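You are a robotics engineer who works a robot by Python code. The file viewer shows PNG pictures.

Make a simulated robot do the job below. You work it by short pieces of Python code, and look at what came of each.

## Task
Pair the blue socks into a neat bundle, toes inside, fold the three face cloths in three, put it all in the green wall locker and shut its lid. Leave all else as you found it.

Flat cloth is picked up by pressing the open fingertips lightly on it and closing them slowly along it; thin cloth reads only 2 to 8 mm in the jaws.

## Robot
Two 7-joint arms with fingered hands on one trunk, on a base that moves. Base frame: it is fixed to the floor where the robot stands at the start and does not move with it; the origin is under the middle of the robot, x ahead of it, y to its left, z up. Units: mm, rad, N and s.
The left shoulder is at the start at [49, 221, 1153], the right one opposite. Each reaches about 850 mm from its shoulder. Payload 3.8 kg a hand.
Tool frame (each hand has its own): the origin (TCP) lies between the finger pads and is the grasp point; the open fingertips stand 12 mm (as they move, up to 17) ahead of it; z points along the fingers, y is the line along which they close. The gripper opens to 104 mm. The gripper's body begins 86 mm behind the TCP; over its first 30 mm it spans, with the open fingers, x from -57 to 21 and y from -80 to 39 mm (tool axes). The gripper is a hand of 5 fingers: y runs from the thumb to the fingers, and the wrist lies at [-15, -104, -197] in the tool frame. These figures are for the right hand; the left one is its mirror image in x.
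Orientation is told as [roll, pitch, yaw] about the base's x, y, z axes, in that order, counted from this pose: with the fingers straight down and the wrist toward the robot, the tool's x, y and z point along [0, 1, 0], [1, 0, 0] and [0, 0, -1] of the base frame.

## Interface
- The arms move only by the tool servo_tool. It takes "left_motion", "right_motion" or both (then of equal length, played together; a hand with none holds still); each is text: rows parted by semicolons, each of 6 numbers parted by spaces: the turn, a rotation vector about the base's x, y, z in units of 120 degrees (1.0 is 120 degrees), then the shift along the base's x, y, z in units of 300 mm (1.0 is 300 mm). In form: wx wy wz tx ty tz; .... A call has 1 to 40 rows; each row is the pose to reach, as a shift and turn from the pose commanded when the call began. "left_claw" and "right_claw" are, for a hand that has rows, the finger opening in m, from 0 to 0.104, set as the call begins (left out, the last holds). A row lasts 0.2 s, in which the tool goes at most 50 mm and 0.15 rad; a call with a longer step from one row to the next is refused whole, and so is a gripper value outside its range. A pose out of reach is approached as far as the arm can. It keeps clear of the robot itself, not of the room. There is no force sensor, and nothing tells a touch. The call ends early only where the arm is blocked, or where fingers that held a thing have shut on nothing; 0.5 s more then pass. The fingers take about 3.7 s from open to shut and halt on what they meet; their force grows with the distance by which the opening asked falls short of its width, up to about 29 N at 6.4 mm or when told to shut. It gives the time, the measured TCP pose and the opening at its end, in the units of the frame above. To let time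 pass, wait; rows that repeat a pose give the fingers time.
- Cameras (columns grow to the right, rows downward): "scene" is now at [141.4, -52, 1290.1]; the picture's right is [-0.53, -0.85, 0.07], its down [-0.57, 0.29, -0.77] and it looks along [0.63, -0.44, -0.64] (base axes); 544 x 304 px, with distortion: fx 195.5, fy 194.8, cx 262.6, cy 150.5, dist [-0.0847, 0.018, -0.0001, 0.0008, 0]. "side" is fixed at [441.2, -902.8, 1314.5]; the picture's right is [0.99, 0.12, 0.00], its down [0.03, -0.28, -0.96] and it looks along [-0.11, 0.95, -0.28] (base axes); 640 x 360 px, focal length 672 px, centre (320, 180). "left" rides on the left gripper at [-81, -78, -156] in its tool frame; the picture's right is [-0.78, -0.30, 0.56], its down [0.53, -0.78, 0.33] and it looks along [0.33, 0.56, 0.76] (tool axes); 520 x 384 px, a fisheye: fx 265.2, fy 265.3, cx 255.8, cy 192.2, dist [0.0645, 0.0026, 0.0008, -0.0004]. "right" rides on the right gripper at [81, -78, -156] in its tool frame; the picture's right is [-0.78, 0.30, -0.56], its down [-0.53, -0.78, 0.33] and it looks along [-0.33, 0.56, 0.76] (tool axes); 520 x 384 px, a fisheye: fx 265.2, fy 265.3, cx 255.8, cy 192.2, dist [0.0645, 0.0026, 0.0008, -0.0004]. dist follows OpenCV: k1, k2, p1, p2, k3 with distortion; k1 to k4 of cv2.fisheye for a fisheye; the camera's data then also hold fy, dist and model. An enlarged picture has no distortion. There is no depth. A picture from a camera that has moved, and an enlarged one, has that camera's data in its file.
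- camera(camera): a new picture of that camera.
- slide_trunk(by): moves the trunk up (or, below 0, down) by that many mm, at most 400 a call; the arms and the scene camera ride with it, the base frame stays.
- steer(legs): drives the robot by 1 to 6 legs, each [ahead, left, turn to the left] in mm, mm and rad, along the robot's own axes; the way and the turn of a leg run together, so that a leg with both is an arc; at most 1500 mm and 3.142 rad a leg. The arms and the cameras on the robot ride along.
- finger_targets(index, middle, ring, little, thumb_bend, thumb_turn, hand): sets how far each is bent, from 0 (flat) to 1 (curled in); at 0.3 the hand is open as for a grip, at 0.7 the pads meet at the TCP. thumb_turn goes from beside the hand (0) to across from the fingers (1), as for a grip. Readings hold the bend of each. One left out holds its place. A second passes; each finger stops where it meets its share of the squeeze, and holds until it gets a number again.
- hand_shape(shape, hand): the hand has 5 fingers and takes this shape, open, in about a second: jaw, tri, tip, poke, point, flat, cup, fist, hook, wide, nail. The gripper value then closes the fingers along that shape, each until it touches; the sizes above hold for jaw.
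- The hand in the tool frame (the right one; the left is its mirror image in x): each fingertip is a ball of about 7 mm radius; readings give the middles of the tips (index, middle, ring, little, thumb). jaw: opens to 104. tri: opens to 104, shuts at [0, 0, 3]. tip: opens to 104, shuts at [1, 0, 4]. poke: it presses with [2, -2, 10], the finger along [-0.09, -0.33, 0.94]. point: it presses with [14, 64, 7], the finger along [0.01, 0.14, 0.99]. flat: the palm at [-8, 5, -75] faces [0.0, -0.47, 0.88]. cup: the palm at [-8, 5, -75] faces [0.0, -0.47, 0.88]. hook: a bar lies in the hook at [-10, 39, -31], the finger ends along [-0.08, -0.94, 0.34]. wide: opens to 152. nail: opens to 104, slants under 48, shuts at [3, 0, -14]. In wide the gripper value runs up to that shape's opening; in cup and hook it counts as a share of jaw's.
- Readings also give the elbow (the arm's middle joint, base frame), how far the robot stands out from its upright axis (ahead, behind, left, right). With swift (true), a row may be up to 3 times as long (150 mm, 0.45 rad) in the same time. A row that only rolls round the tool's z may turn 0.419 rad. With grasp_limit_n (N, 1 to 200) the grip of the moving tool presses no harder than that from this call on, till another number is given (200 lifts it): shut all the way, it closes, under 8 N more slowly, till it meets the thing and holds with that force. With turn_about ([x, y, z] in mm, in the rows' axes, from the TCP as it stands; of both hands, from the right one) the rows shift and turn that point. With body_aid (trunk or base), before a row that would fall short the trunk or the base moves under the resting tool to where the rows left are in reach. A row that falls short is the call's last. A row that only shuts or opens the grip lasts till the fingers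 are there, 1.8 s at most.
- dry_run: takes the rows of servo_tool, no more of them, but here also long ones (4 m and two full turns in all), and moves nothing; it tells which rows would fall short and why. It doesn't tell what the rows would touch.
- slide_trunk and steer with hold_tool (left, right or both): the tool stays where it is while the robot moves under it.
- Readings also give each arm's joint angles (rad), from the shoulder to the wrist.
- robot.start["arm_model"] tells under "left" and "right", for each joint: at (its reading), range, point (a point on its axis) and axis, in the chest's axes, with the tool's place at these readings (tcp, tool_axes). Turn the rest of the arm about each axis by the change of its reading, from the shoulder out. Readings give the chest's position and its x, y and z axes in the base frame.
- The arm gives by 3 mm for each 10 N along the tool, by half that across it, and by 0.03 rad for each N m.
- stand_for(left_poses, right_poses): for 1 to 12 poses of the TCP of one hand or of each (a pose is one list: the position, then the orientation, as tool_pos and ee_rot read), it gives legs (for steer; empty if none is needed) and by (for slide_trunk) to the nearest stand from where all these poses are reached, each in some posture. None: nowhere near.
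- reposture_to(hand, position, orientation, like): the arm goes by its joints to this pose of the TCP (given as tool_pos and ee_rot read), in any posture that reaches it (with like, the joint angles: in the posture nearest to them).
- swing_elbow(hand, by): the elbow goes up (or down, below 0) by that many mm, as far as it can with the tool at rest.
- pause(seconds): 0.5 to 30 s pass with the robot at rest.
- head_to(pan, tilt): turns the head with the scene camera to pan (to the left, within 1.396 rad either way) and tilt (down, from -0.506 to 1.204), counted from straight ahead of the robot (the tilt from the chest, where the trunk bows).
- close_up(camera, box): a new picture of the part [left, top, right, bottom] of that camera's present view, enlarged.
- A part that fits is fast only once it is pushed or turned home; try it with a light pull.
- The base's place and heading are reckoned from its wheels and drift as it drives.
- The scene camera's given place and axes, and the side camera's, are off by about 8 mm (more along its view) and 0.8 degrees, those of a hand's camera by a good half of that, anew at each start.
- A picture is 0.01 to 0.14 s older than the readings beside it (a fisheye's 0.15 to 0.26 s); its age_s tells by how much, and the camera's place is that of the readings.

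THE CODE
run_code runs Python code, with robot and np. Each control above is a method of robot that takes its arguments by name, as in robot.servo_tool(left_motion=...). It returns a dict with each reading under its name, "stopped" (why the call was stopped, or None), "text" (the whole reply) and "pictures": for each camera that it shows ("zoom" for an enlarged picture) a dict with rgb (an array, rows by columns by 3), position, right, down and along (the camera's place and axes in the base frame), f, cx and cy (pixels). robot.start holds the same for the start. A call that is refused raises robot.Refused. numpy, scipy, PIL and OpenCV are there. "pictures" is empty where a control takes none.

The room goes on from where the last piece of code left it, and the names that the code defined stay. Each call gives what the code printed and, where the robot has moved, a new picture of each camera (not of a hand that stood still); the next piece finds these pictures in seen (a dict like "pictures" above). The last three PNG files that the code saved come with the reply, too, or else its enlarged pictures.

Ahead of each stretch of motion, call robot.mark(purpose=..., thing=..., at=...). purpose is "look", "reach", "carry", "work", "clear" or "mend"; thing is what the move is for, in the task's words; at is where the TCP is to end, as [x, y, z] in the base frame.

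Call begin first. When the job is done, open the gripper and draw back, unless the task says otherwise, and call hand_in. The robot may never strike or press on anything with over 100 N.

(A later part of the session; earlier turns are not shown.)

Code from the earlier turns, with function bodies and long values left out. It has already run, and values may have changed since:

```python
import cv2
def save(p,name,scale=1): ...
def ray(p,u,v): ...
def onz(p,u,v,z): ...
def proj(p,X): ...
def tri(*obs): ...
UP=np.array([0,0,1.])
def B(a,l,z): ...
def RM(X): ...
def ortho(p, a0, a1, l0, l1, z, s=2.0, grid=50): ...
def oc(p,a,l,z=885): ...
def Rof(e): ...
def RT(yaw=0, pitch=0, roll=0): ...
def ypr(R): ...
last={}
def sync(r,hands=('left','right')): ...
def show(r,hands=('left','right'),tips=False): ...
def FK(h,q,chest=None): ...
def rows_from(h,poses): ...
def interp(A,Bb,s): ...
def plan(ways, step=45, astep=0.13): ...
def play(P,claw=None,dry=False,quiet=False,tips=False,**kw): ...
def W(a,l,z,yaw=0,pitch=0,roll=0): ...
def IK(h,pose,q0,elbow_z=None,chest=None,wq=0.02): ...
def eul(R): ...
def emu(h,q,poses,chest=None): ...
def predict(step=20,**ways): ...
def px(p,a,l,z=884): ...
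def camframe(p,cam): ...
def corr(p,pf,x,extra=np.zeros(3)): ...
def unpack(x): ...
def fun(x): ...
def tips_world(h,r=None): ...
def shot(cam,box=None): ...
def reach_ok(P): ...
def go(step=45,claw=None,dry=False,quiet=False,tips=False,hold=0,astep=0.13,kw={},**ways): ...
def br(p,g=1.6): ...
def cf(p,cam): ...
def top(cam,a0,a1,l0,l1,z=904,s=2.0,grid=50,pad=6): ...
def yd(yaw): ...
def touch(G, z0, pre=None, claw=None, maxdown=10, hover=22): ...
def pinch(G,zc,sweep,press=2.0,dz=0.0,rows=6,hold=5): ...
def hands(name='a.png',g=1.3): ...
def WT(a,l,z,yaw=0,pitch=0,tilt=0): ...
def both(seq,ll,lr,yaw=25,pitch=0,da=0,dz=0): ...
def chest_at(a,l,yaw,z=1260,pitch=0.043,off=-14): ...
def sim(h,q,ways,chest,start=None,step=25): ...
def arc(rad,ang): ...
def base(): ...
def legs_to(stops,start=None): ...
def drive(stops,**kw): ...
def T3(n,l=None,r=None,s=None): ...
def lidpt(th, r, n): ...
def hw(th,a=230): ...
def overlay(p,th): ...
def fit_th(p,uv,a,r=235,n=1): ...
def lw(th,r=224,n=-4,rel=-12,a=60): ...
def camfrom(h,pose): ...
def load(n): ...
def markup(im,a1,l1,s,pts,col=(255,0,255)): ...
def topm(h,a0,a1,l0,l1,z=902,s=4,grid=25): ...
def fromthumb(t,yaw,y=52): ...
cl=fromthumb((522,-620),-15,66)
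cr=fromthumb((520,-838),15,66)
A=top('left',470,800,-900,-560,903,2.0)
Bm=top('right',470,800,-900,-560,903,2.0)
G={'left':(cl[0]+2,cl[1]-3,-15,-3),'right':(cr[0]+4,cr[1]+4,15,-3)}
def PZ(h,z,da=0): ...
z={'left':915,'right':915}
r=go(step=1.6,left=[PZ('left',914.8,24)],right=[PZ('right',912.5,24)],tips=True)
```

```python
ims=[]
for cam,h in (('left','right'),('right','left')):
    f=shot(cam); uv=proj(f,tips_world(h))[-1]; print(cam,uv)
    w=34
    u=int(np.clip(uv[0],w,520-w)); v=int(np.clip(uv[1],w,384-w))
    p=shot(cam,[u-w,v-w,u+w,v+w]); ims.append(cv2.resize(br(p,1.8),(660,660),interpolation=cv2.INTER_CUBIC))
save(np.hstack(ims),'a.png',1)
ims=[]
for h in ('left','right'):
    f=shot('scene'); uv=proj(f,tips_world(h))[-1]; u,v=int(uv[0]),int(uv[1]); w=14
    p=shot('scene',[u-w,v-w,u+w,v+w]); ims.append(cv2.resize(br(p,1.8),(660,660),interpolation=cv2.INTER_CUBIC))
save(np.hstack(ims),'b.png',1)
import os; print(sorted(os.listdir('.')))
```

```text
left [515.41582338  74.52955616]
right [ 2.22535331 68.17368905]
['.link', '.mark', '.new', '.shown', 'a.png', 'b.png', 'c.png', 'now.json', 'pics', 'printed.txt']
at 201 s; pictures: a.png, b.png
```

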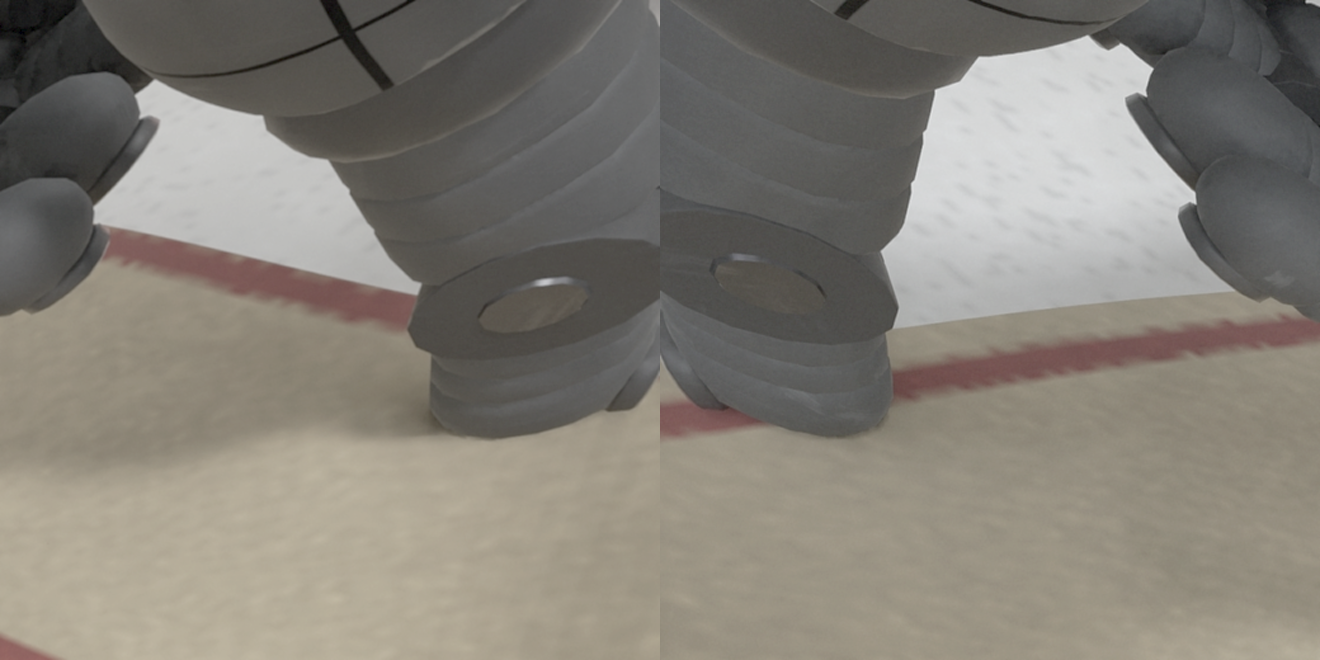

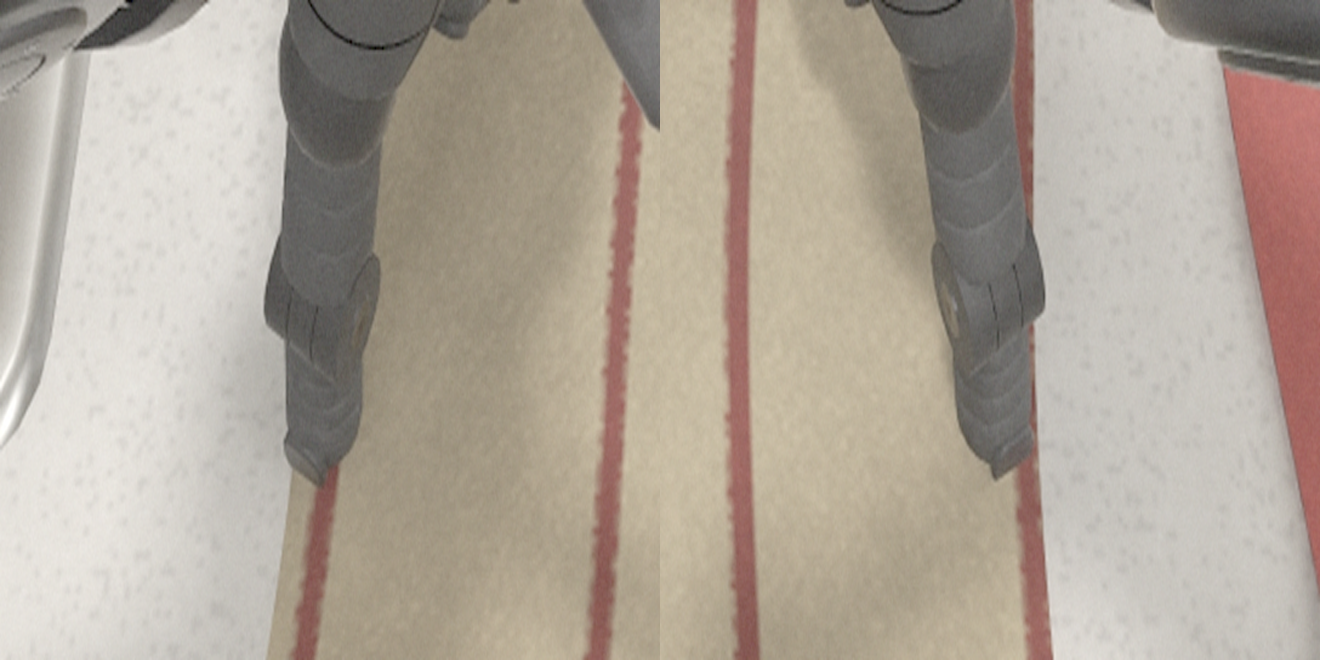

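```python
robot.mark(purpose='reach',thing='striped face cloth',at=list(B(592,-732,900)))
G={'left':(592,-636,-10,0),'right':(592,-828,10,0)}
r=go(step=[8,14],left=[W(610,-641,923,-15,-3),PZ('left',928)],right=[W(610,-818,923,15,-3),PZ('right',928)])
for h in G:
    r=robot.hand_shape(shape='wide',hand=h); last.update(r)
show(r,tips=True)
for h in G: print(np.array([RM(x) for x in tips_world(h)]).round(1))
save(br(shot('scene',[195,110,325,205]),1.0),'b.png',1.5)
save(np.hstack([br(shot('left'),1.3),br(shot('right'),1.3)]),'a.png',1.3)
```

```text
t 202.3 stopped None
  left [ 592.  -637.9  928.1] ypr [-10.1  -0.2   0.2] err [ 0.  -1.9  0.1] w 42.9 elbow [ 343. -311. 1132.] q [ 0.93  0.86 -1.27  2.11  0.52 -1.26  1.09]
  right [ 592.3 -830.9  927.3] ypr [10.1 -0.2  0.2] err [ 0.3 -2.9 -0.7] w 41.4 elbow [  373. -1161.  1208.] q [ 1.4   0.87 -1.76  2.11  0.61 -1.1   1.33]
t 204.1 stopped None
  left [ 592.3 -638.   927.8] ypr [-10.2  -0.1   0.2] err [ 0.3 -2.  -0.2] w 151.3 elbow [ 344. -311. 1132.] q [ 0.93  0.85 -1.27  2.11  0.52 -1.26  1.09]
    tips [[-5.6, 82.4, -14.1], [11.4, 83.5, -12.9], [27.0, 83.8, -17.3], [46.0, 78.2, -38.0], [-0.8, -83.2, -15.0]] [0.14, 0.16, 0.13, 0.0, 0.0, 1.0]
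  right [ 592.4 -830.5  927. ] ypr [10.2 -0.1  0.2] err [ 0.4 -2.5 -1. ] w 151.0 elbow [  374. -1160.  1208.] q [ 1.4   0.87 -1.76  2.1   0.61 -1.1   1.33]
    tips [[6.1, 81.0, -13.0], [-10.8, 78.3, -10.3], [-28.0, 79.0, -14.4], [-46.9, 68.6, -27.9], [-1.5, -82.1, -14.0]] [0.16, 0.19, 0.17, 0.13, 0.01, 1.0]
[[ 672.4 -658.1  942. ]
 [ 676.5 -641.6  940.9]
 [ 679.6 -626.3  945.3]
 [ 677.4 -606.7  966.1]
 [ 510.3 -624.1  942.6]]
[[ 671.1 -810.2  940.2]
 [ 671.4 -827.3  937.4]
 [ 675.1 -844.1  941.5]
 [ 668.2 -864.6  954.9]
 [ 511.9 -846.5  940.8]]
at 204 s; pictures: scene, right, left, side, b.png, a.png
```

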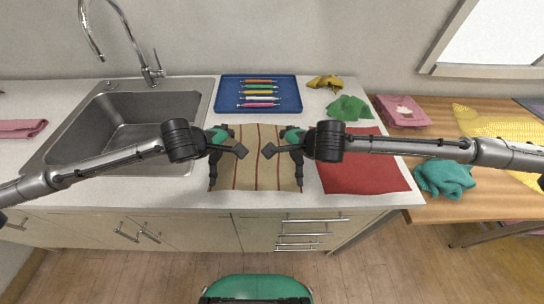

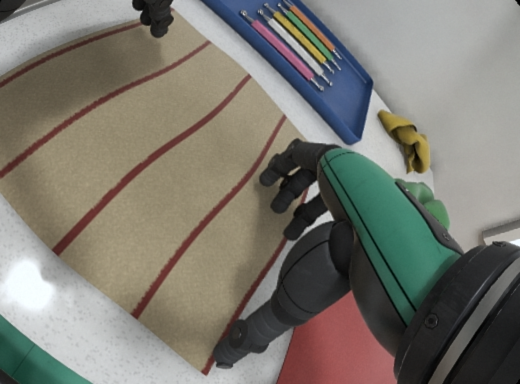

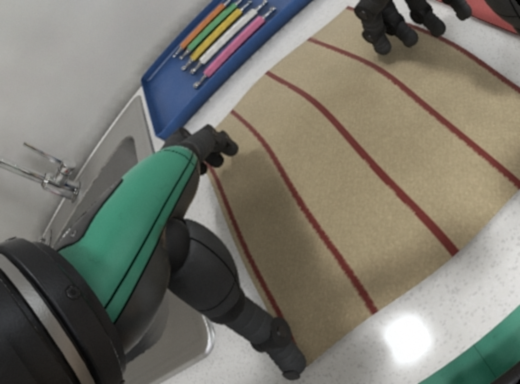

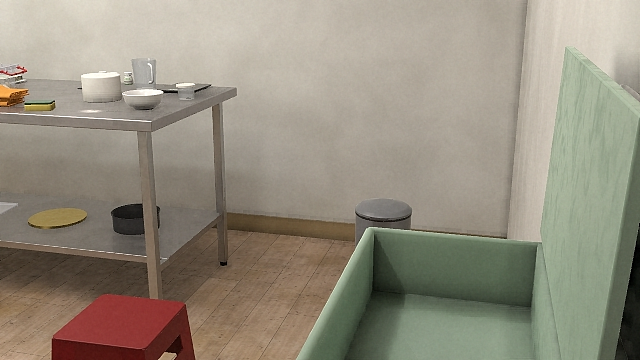

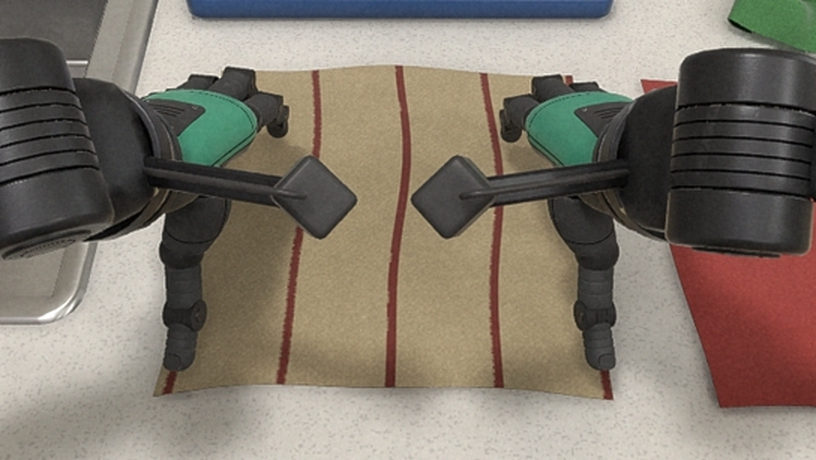

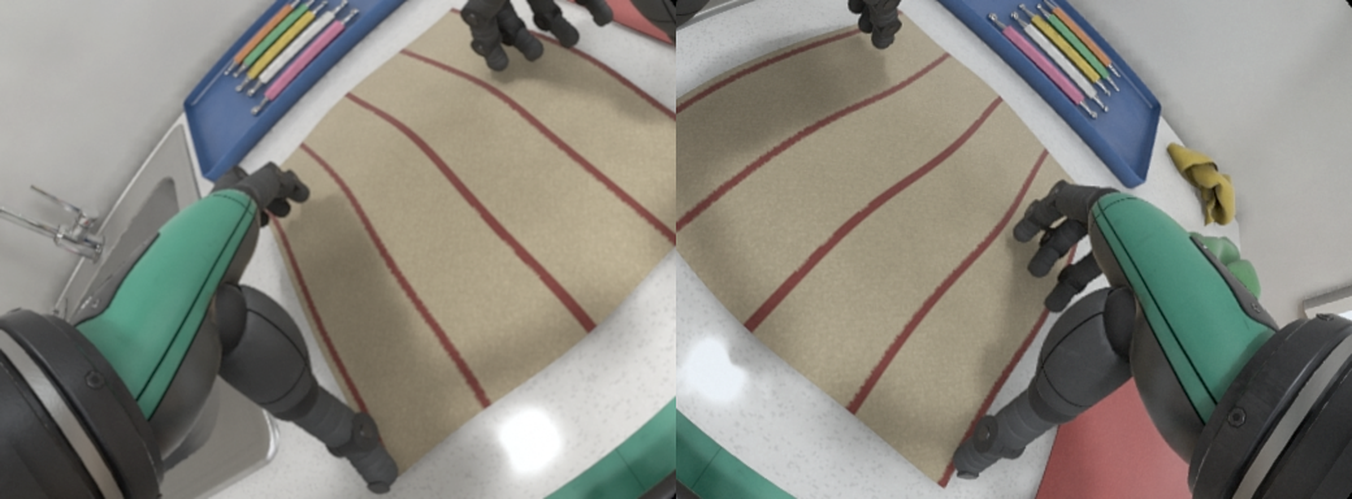

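```python
G={'left':(597,-636,-10,-0.7),'right':(596,-824,10,-0.7)}
r=go(step=[14,4],left=[PZ('left',906),PZ('left',900)],right=[PZ('right',906),PZ('right',900)],tips=True)
z={'left':900,'right':900}
for it in range(4):
    todo=[h for h in G if last[h+'_tool_pos'][2]-z[h]<1.0]
    if not todo: break
    for h in todo: z[h]-=2.0
    r=go(step=4,quiet=True,**{h:[PZ(h,z[h])] for h in todo})
    print(z,[round(last[h+'_tool_pos'][2],1) for h in G],[np.array([RM(x)[2] for x in tips_world(h)]).round(1) for h in G])
show(r,tips=True)
for h in G: print(np.array([RM(x) for x in tips_world(h)]).round(1))
def tipzoom(name='a.png',w=40,k=1,g=1.8):
    ims=[]
    for cam,h in (('left','right'),('right','left')):
        f=shot(cam); uv=proj(f,tips_world(h))[k]
        u=int(np.clip(uv[0],w,520-w)); v=int(np.clip(uv[1],w,384-w))
        p=shot(cam,[u-w,v-w,u+w,v+w]); ims.append(cv2.resize(br(p,g),(660,660),interpolation=cv2.INTER_CUBIC))
    save(np.hstack(ims),name,1)
tipzoom()
save(br(shot('scene',[195,110,325,205]),1.0),'b.png',1.5)
```

```text
t 205.2 stopped None
  left [ 597.5 -638.   900.7] ypr [-10.3  -0.6   0.3] err [ 0.5 -2.   0.7] w 151.7 elbow [ 340. -316. 1122.] q [ 0.89  0.83 -1.29  2.05  0.45 -1.2   1.1 ]
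    tips [[-5.6, 82.4, -14.1], [11.4, 83.5, -12.9], [27.0, 83.8, -17.3], [46.0, 78.2, -38.0], [-0.2, -84.0, -15.6]] [0.14, 0.16, 0.13, 0.0, 0.0, 1.0]
  right [ 596.8 -826.   900.1] ypr [ 9.7 -0.7  0.1] err [ 0.8 -2.   0.1] w 152.1 elbow [  379. -1151.  1197.] q [ 1.35  0.83 -1.8   2.05  0.54 -1.07  1.38]
    tips [[6.0, 82.7, -14.5], [-10.9, 83.5, -14.3], [-28.3, 83.0, -17.1], [-45.5, 78.0, -37.7], [0.5, -83.9, -16.2]] [0.14, 0.16, 0.13, 0.0, 0.0, 1.0]
{'left': 898.0, 'right': 898.0} [900.3, 899.7] [array([915.4, 916.6, 918.7, 939.5, 915.9]), array([915.4, 914.1, 917.9, 938.4, 914.7])]
t 205.8 stopped None
  left [ 597.7 -638.   900.3] ypr [-10.3  -0.7   0.3] err [ 0.7 -2.   2.3] w 152.1 elbow [ 340. -316. 1121.] q [ 0.89  0.83 -1.29  2.05  0.45 -1.2   1.09]
    tips [[-5.6, 82.4, -14.1], [11.2, 83.9, -15.2], [27.0, 83.8, -17.3], [46.0, 78.2, -38.0], [0.3, -83.8, -16.6]] [0.14, 0.15, 0.13, 0.0, 0.0, 1.0]
  right [ 596.9 -826.4  899.7] ypr [ 9.7 -0.8  0.1] err [ 0.9 -2.4  1.7] w 152.1 elbow [  379. -1151.  1197.] q [ 1.35  0.83 -1.8   2.04  0.54 -1.07  1.38]
    tips [[6.0, 82.7, -14.5], [-11.8, 84.4, -13.2], [-28.3, 83.0, -17.1], [-45.5, 78.0, -37.7], [0.5, -83.9, -16.2]] [0.14, 0.15, 0.13, 0.0, 0.0, 1.0]
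[[ 677.6 -658.3  915.4]
 [ 682.  -642.1  916.6]
 [ 684.7 -626.5  918.7]
 [ 682.4 -606.9  939.5]
 [ 515.1 -622.8  915.9]]
[[ 677.2 -806.6  915.4]
 [ 681.8 -823.9  914.1]
 [ 683.2 -840.4  917.9]
 [ 680.9 -858.3  938.4]
 [ 513.9 -840.1  914.7]]
at 206 s; pictures: scene, right, left, side, a.png, b.png
```

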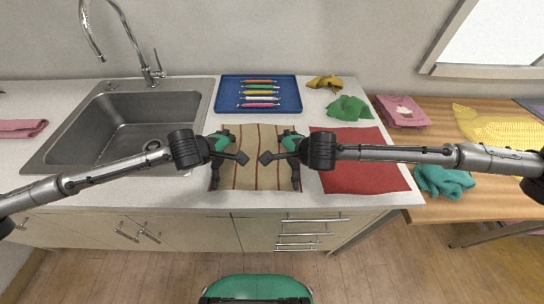

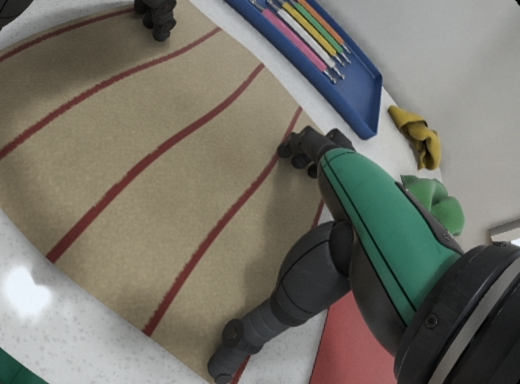

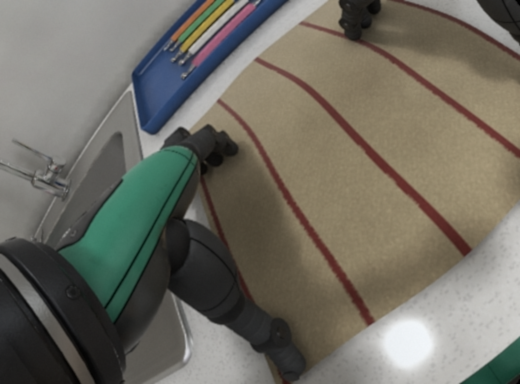

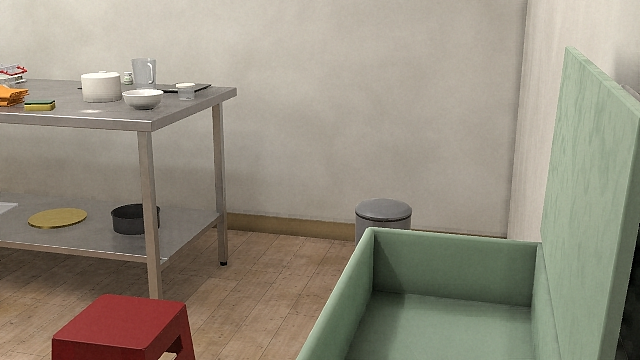

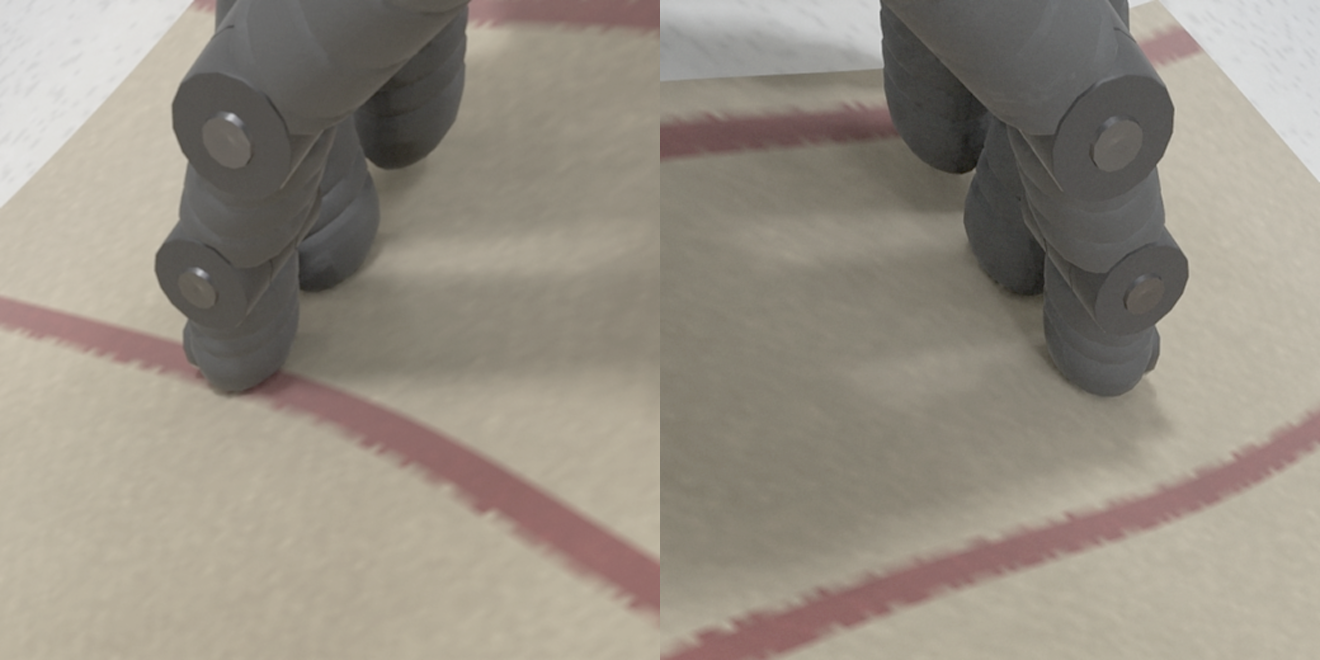

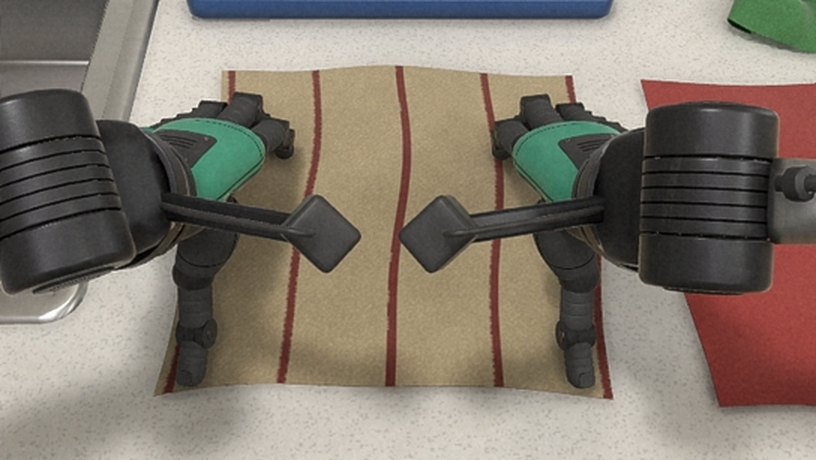

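```python
robot.mark(purpose='work',thing='striped face cloth',at=list(B(597,-732,916)))
r=go(step=2.0,claw=134,left=[PZ('left',898),PZ('left',904.5)],right=[PZ('right',898),PZ('right',904.5)],tips=True)
for h in G: print(np.array([RM(x) for x in tips_world(h)]).round(1))
tipzoom()
save(br(shot('scene',[195,110,325,205]),1.0),'b.png',1.5)
```

```text
t 208.5 stopped None
  left [ 597.1 -639.1  909.9] ypr [-10.   -0.4   0.2] err [ 0.1 -3.1  5.4] w 130.6 elbow [ 344. -316. 1123.] q [ 0.9   0.83 -1.28  2.06  0.48 -1.23  1.09]
    tips [[-5.8, 70.0, -5.2], [11.1, 72.4, -5.2], [27.0, 75.5, -9.2], [44.2, 71.5, -29.7], [-0.2, -69.6, -5.1]] [0.24, 0.23, 0.19, 0.11, 0.0, 1.0]
  right [ 596.4 -824.8  909.5] ypr [ 9.8 -0.3  0.1] err [ 0.4 -0.8  5. ] w 130.6 elbow [  381. -1151.  1201.] q [ 1.37  0.83 -1.78  2.05  0.58 -1.08  1.36]
    tips [[6.3, 71.6, -5.0], [-11.4, 71.7, -5.6], [-27.4, 75.1, -10.0], [-43.9, 69.9, -30.5], [-0.1, -69.5, -4.6]] [0.24, 0.23, 0.2, 0.12, 0.0, 1.0]
[[ 665.  -657.   915.6]
 [ 670.3 -640.8  915.7]
 [ 676.1 -625.7  919.7]
 [ 675.  -608.1  940.3]
 [ 528.5 -627.2  914.5]]
[[ 665.9 -806.4  914.9]
 [ 669.  -823.9  915.4]
 [ 675.1 -839.1  919.8]
 [ 672.7 -856.3  940.3]
 [ 528.  -836.8  913.8]]
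at 208 s; pictures: scene, right, left, side, a.png, b.png
```

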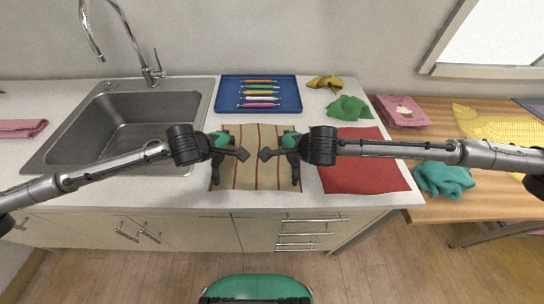

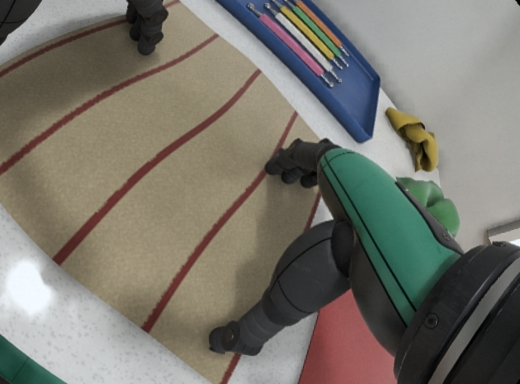

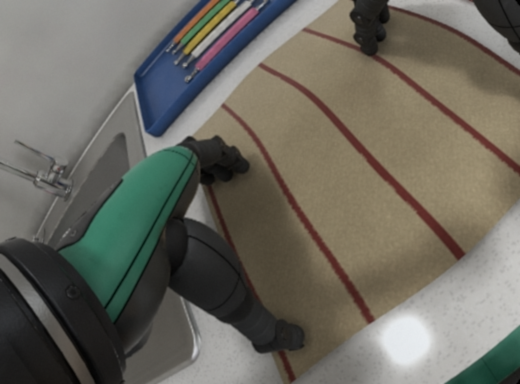

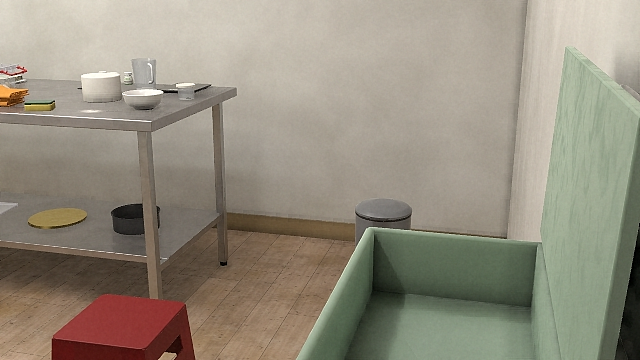

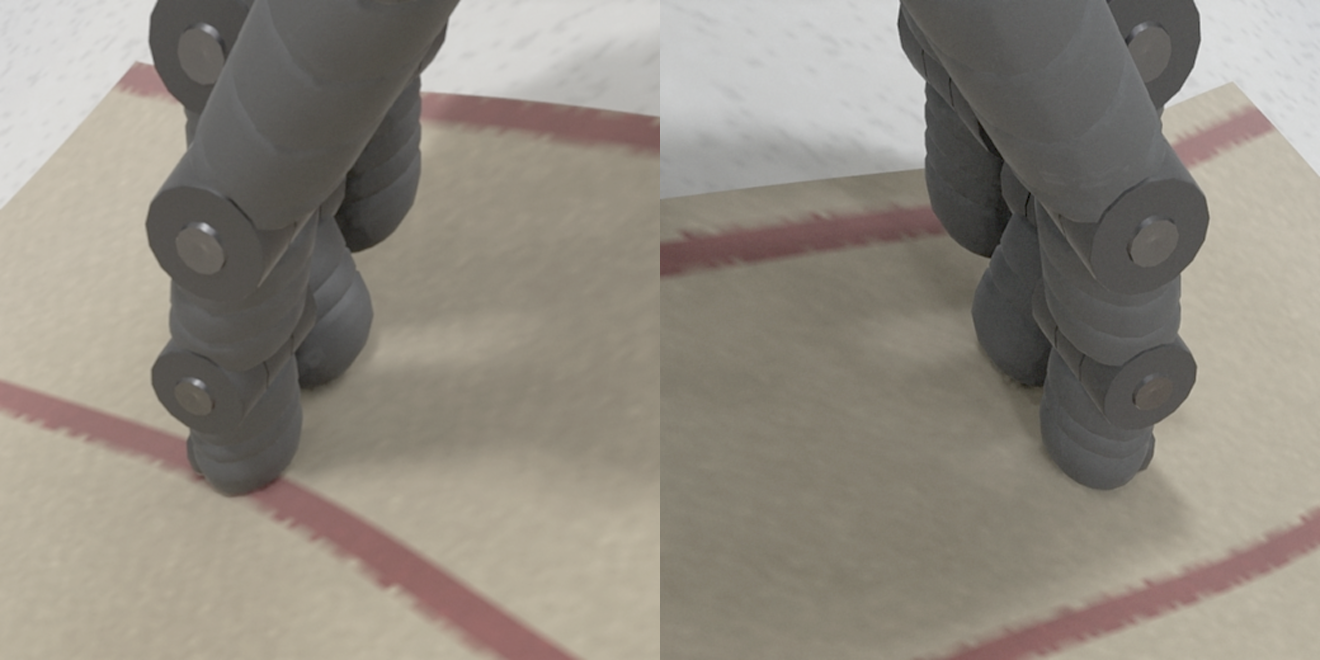

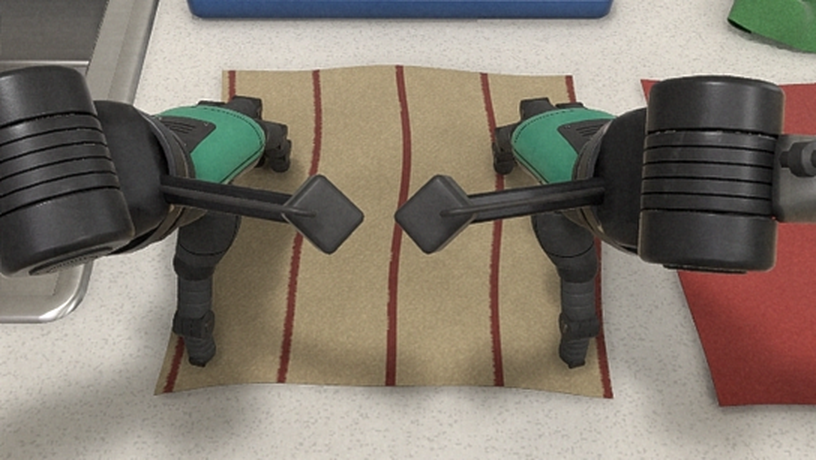

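```python
A=top('left',470,800,-900,-560,903,2.0); Bm=top('right',470,800,-900,-560,903,2.0)
save(np.hstack([A,Bm]),'a.png',1)
PZS={}
ims=[]
for cam,h,k,w in (('left','left',4,45),('right','right',4,45)):
    f=shot(cam); uv=proj(f,tips_world(h))[k]+np.array([-12 if h=='left' else 12,-10])
    u=int(np.clip(uv[0],w,520-w)); v=int(np.clip(uv[1],w,384-w))
    p=shot(cam,[u-w,v-w,u+w,v+w]); PZS[cam,h,k]=p; im=br(p,1.8); print(im.shape)
    c=tips_world(h)[k]
    for X,col in ((c,(255,0,0)),(c-7*UP,(0,255,0)),(np.r_[c[:2],903],(0,0,255))):
        q=proj(p,X[None])[0]; cv2.circle(im,(int(q[0]),int(q[1])),2,col,-1)
    ims.append(im)
save(np.hstack(ims),'b.png',1.3)
ims=[]
for cam,h,k,w in (('left','right',0,40),('right','left',0,40)):
    f=shot(cam); uv=proj(f,tips_world(h))[k]
    u=int(np.clip(uv[0],w,520-w)); v=int(np.clip(uv[1],w,384-w))
    p=shot(cam,[u-w,v-w,u+w,v+w]); PZS[cam,h,k]=p; im=br(p,1.8); print(im.shape)
    c=tips_world(h)[k]
    for X,col in ((c,(255,0,0)),(c+20*UP,(255,255,0)),(c+40*UP,(255,255,0)),(c-7*UP,(0,255,0)),(np.r_[c[:2],903],(0,0,255))):
        q=proj(p,X[None])[0]; cv2.circle(im,(int(q[0]),int(q[1])),2,col,-1)
    ims.append(im)
save(np.hstack(ims),'c.png',1.3)
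```

```text
(520, 520, 3)
(520, 520, 3)
(520, 520, 3)
(520, 520, 3)
at 208 s; pictures: a.png, b.png, c.png
```

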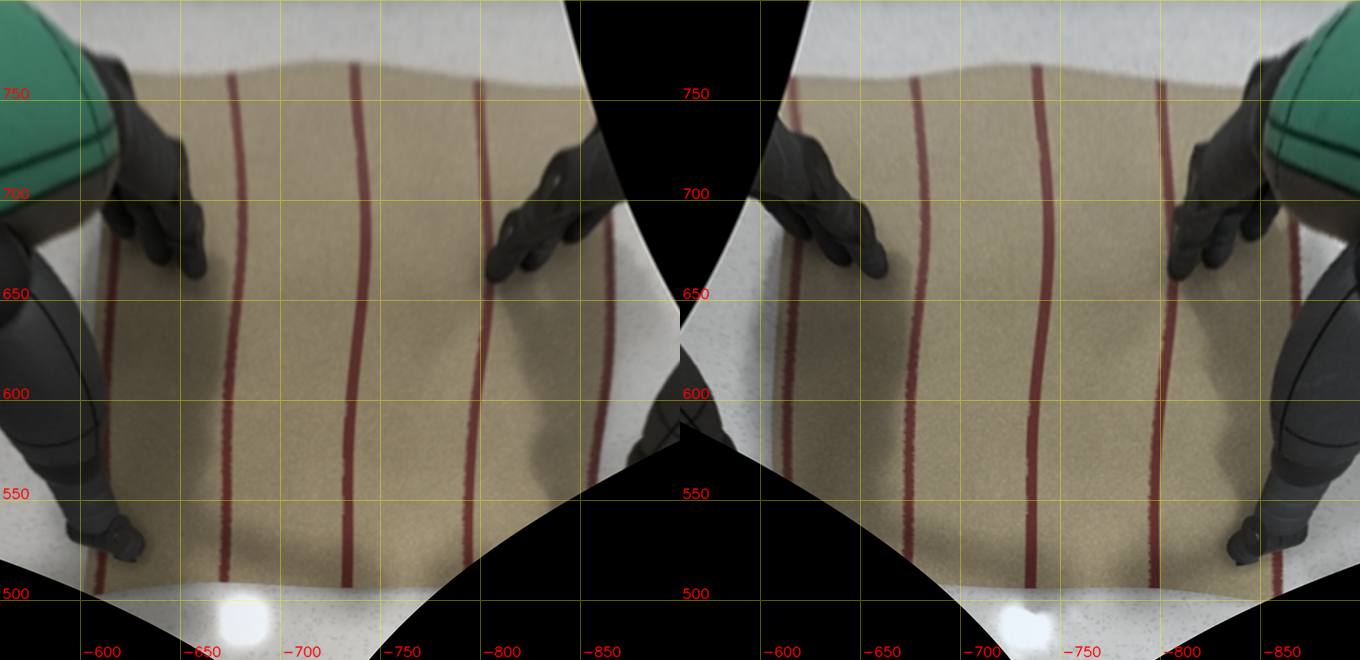

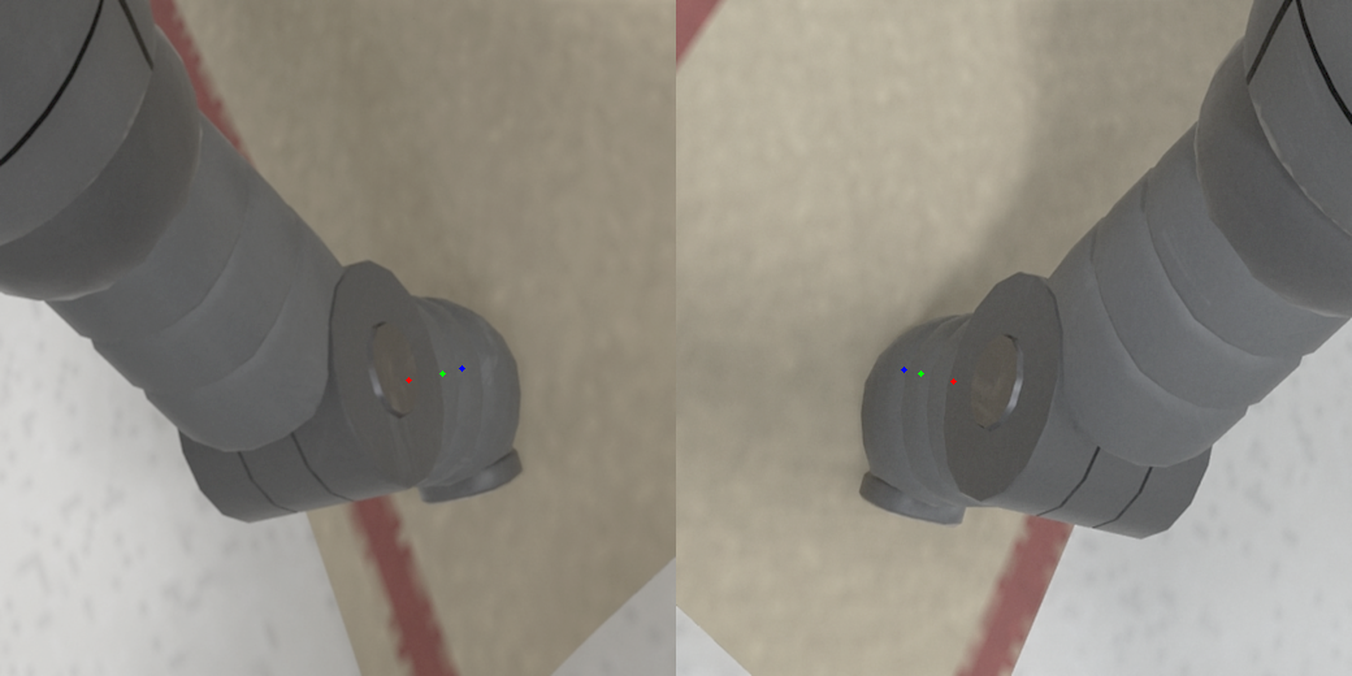

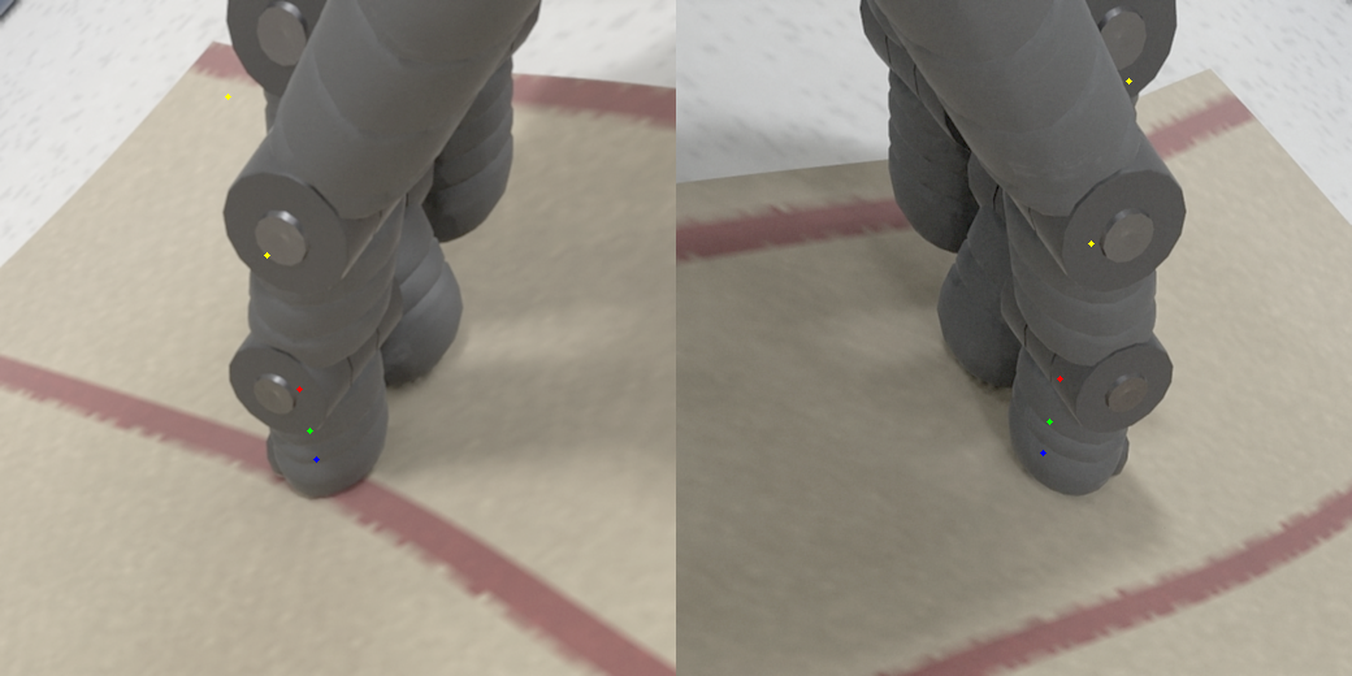

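```python
fs=sorted(os.listdir('pics'),key=lambda n:os.path.getmtime('pics/'+n)); print(len(fs)); print([x for x in fs if x.endswith('png')][-45:])
```

```text
1242
['208_left.png', '098_scene.png', '406_zoom.png', '502_right.png', '198_zoom.png', '003_left.png', '449_side.png', '054_zoom.png', '085_zoom.png', '590_left.png', '069_scene.png', '244_left.png', '021_left.png', '499_zoom.png', '365_scene.png', '532_scene.png', '019_zoom.png', '072_right.png', '048_side.png', '026_zoom.png', '387_zoom.png', '013_side.png', '157_left.png', '458_scene.png', '166_right.png', '015_zoom.png', '600_zoom.png', '184_side.png', '061_scene.png', '354_side.png', '259_left.png', '447_right.png', '025_right.png', '482_right.png', '043_scene.png', '000_side.png', '126_right.png', '313_right.png', '502_scene.png', '432_zoom.png', '374_right.png', '532_side.png', '241_side.png', '061_left.png', '084_left.png']
at 208 s; pictures: none, as the robot has not moved
```

```python
fs=sorted(x[:-4] for x in os.listdir('pics') if x.endswith('png'))
Z=[]
for n in fs[-110:]:
    if 'zoom' in n:
        p=load(n)
        if abs(p['position'][2]-1400)<80: Z.append((n,p)); print(n,p['rgb'].shape,np.round(p['position'],1),round(float(p['f'])))
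```

```text
519_zoom (307, 544, 3) [-759.6 -154.9 1380.3] 620
521_zoom (307, 544, 3) [-759.6 -154.9 1380.3] 592
531_zoom (307, 544, 3) [-758.9 -151.3 1380.8] 786
540_zoom (307, 544, 3) [-759.2 -153.  1379.7] 786
550_zoom (307, 544, 3) [-759.2 -153.  1379.7] 2111
553_zoom (307, 544, 3) [-759.2 -153.  1379.7] 2118
559_zoom (307, 544, 3) [-759.6 -155.1 1379.5] 620
574_zoom (307, 544, 3) [-759.3 -153.7 1379.8] 620
585_zoom (307, 544, 3) [-759.2 -153.3 1379.6] 620
at 208 s; pictures: none, as the robot has not moved
```

```python
D=dict(Z)
def ov(n): return ortho(D[n],440,820,-900,-560,903,2.0,grid=0)
i0,i1,i2=ov('519_zoom'),ov('574_zoom'),ov('585_zoom')
g=lambda x:cv2.cvtColor(x,cv2.COLOR_RGB2GRAY)
save(np.hstack([np.dstack([g(i0),g(i1),g(i1)]),np.dstack([g(i1),g(i2),g(i2)])]),'a.png',1)
```

```text
at 208 s; pictures: a.png
```

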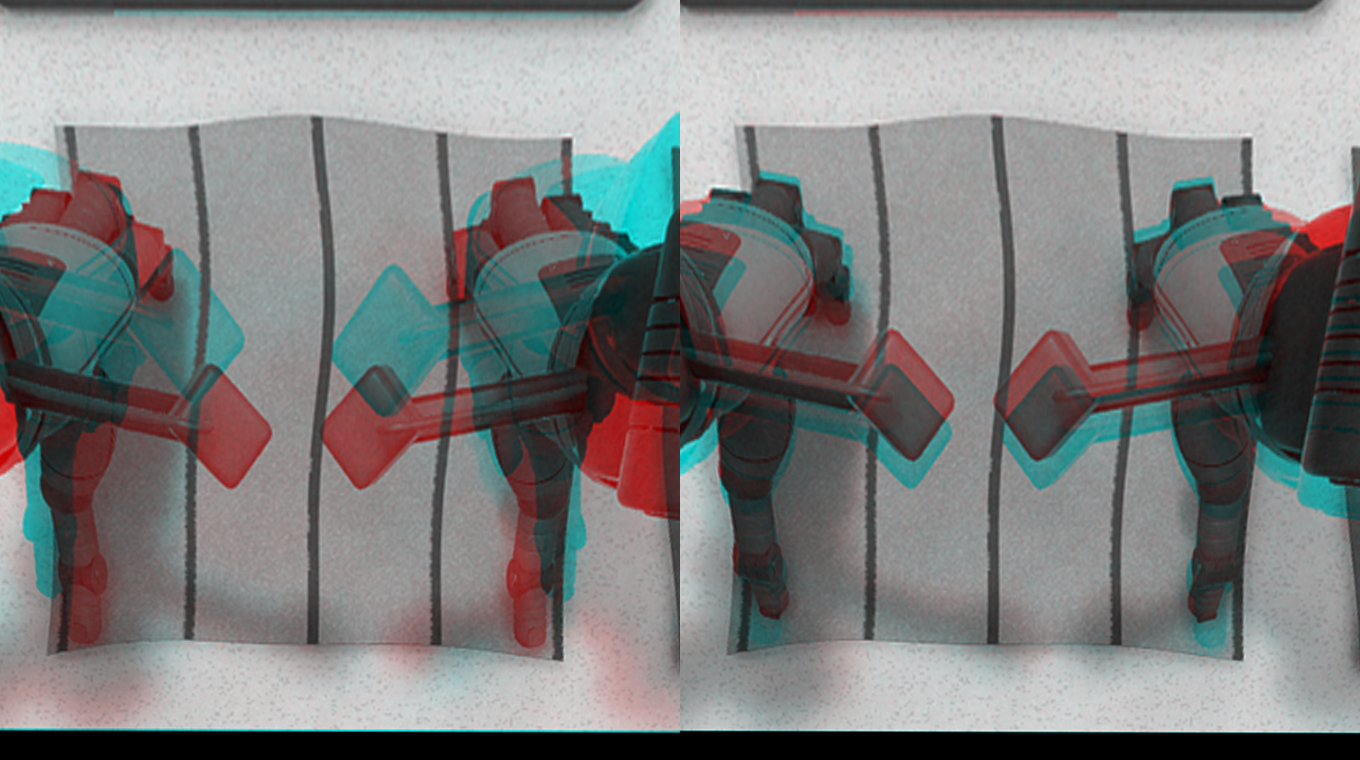

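```python
def sheet(names,name,w=450,cols=3,g=1.0):
    ims=[]
    for n in names:
        im=br(load(n),g); im=cv2.resize(im,(w,int(w*0.62)),interpolation=cv2.INTER_AREA); cv2.putText(im,n,(4,16),cv2.FONT_HERSHEY_SIMPLEX,0.55,(255,0,0),2); ims.append(im)
    while len(ims)%cols: ims.append(np.zeros_like(ims[0]))
    save(np.vstack([np.hstack(ims[i:i+cols]) for i in range(0,len(ims),cols)]),name)
early=[n for n in fs if int(n[:3])<90 and ('zoom' in n or 'scene' in n)]
print(len(early))
sheet(early[:20],'a.png',360,4); sheet(early[20:40],'b.png',360,4); sheet(early[40:60],'c.png',360,4)
```

```text
46
at 208 s; pictures: a.png, b.png, c.png
```

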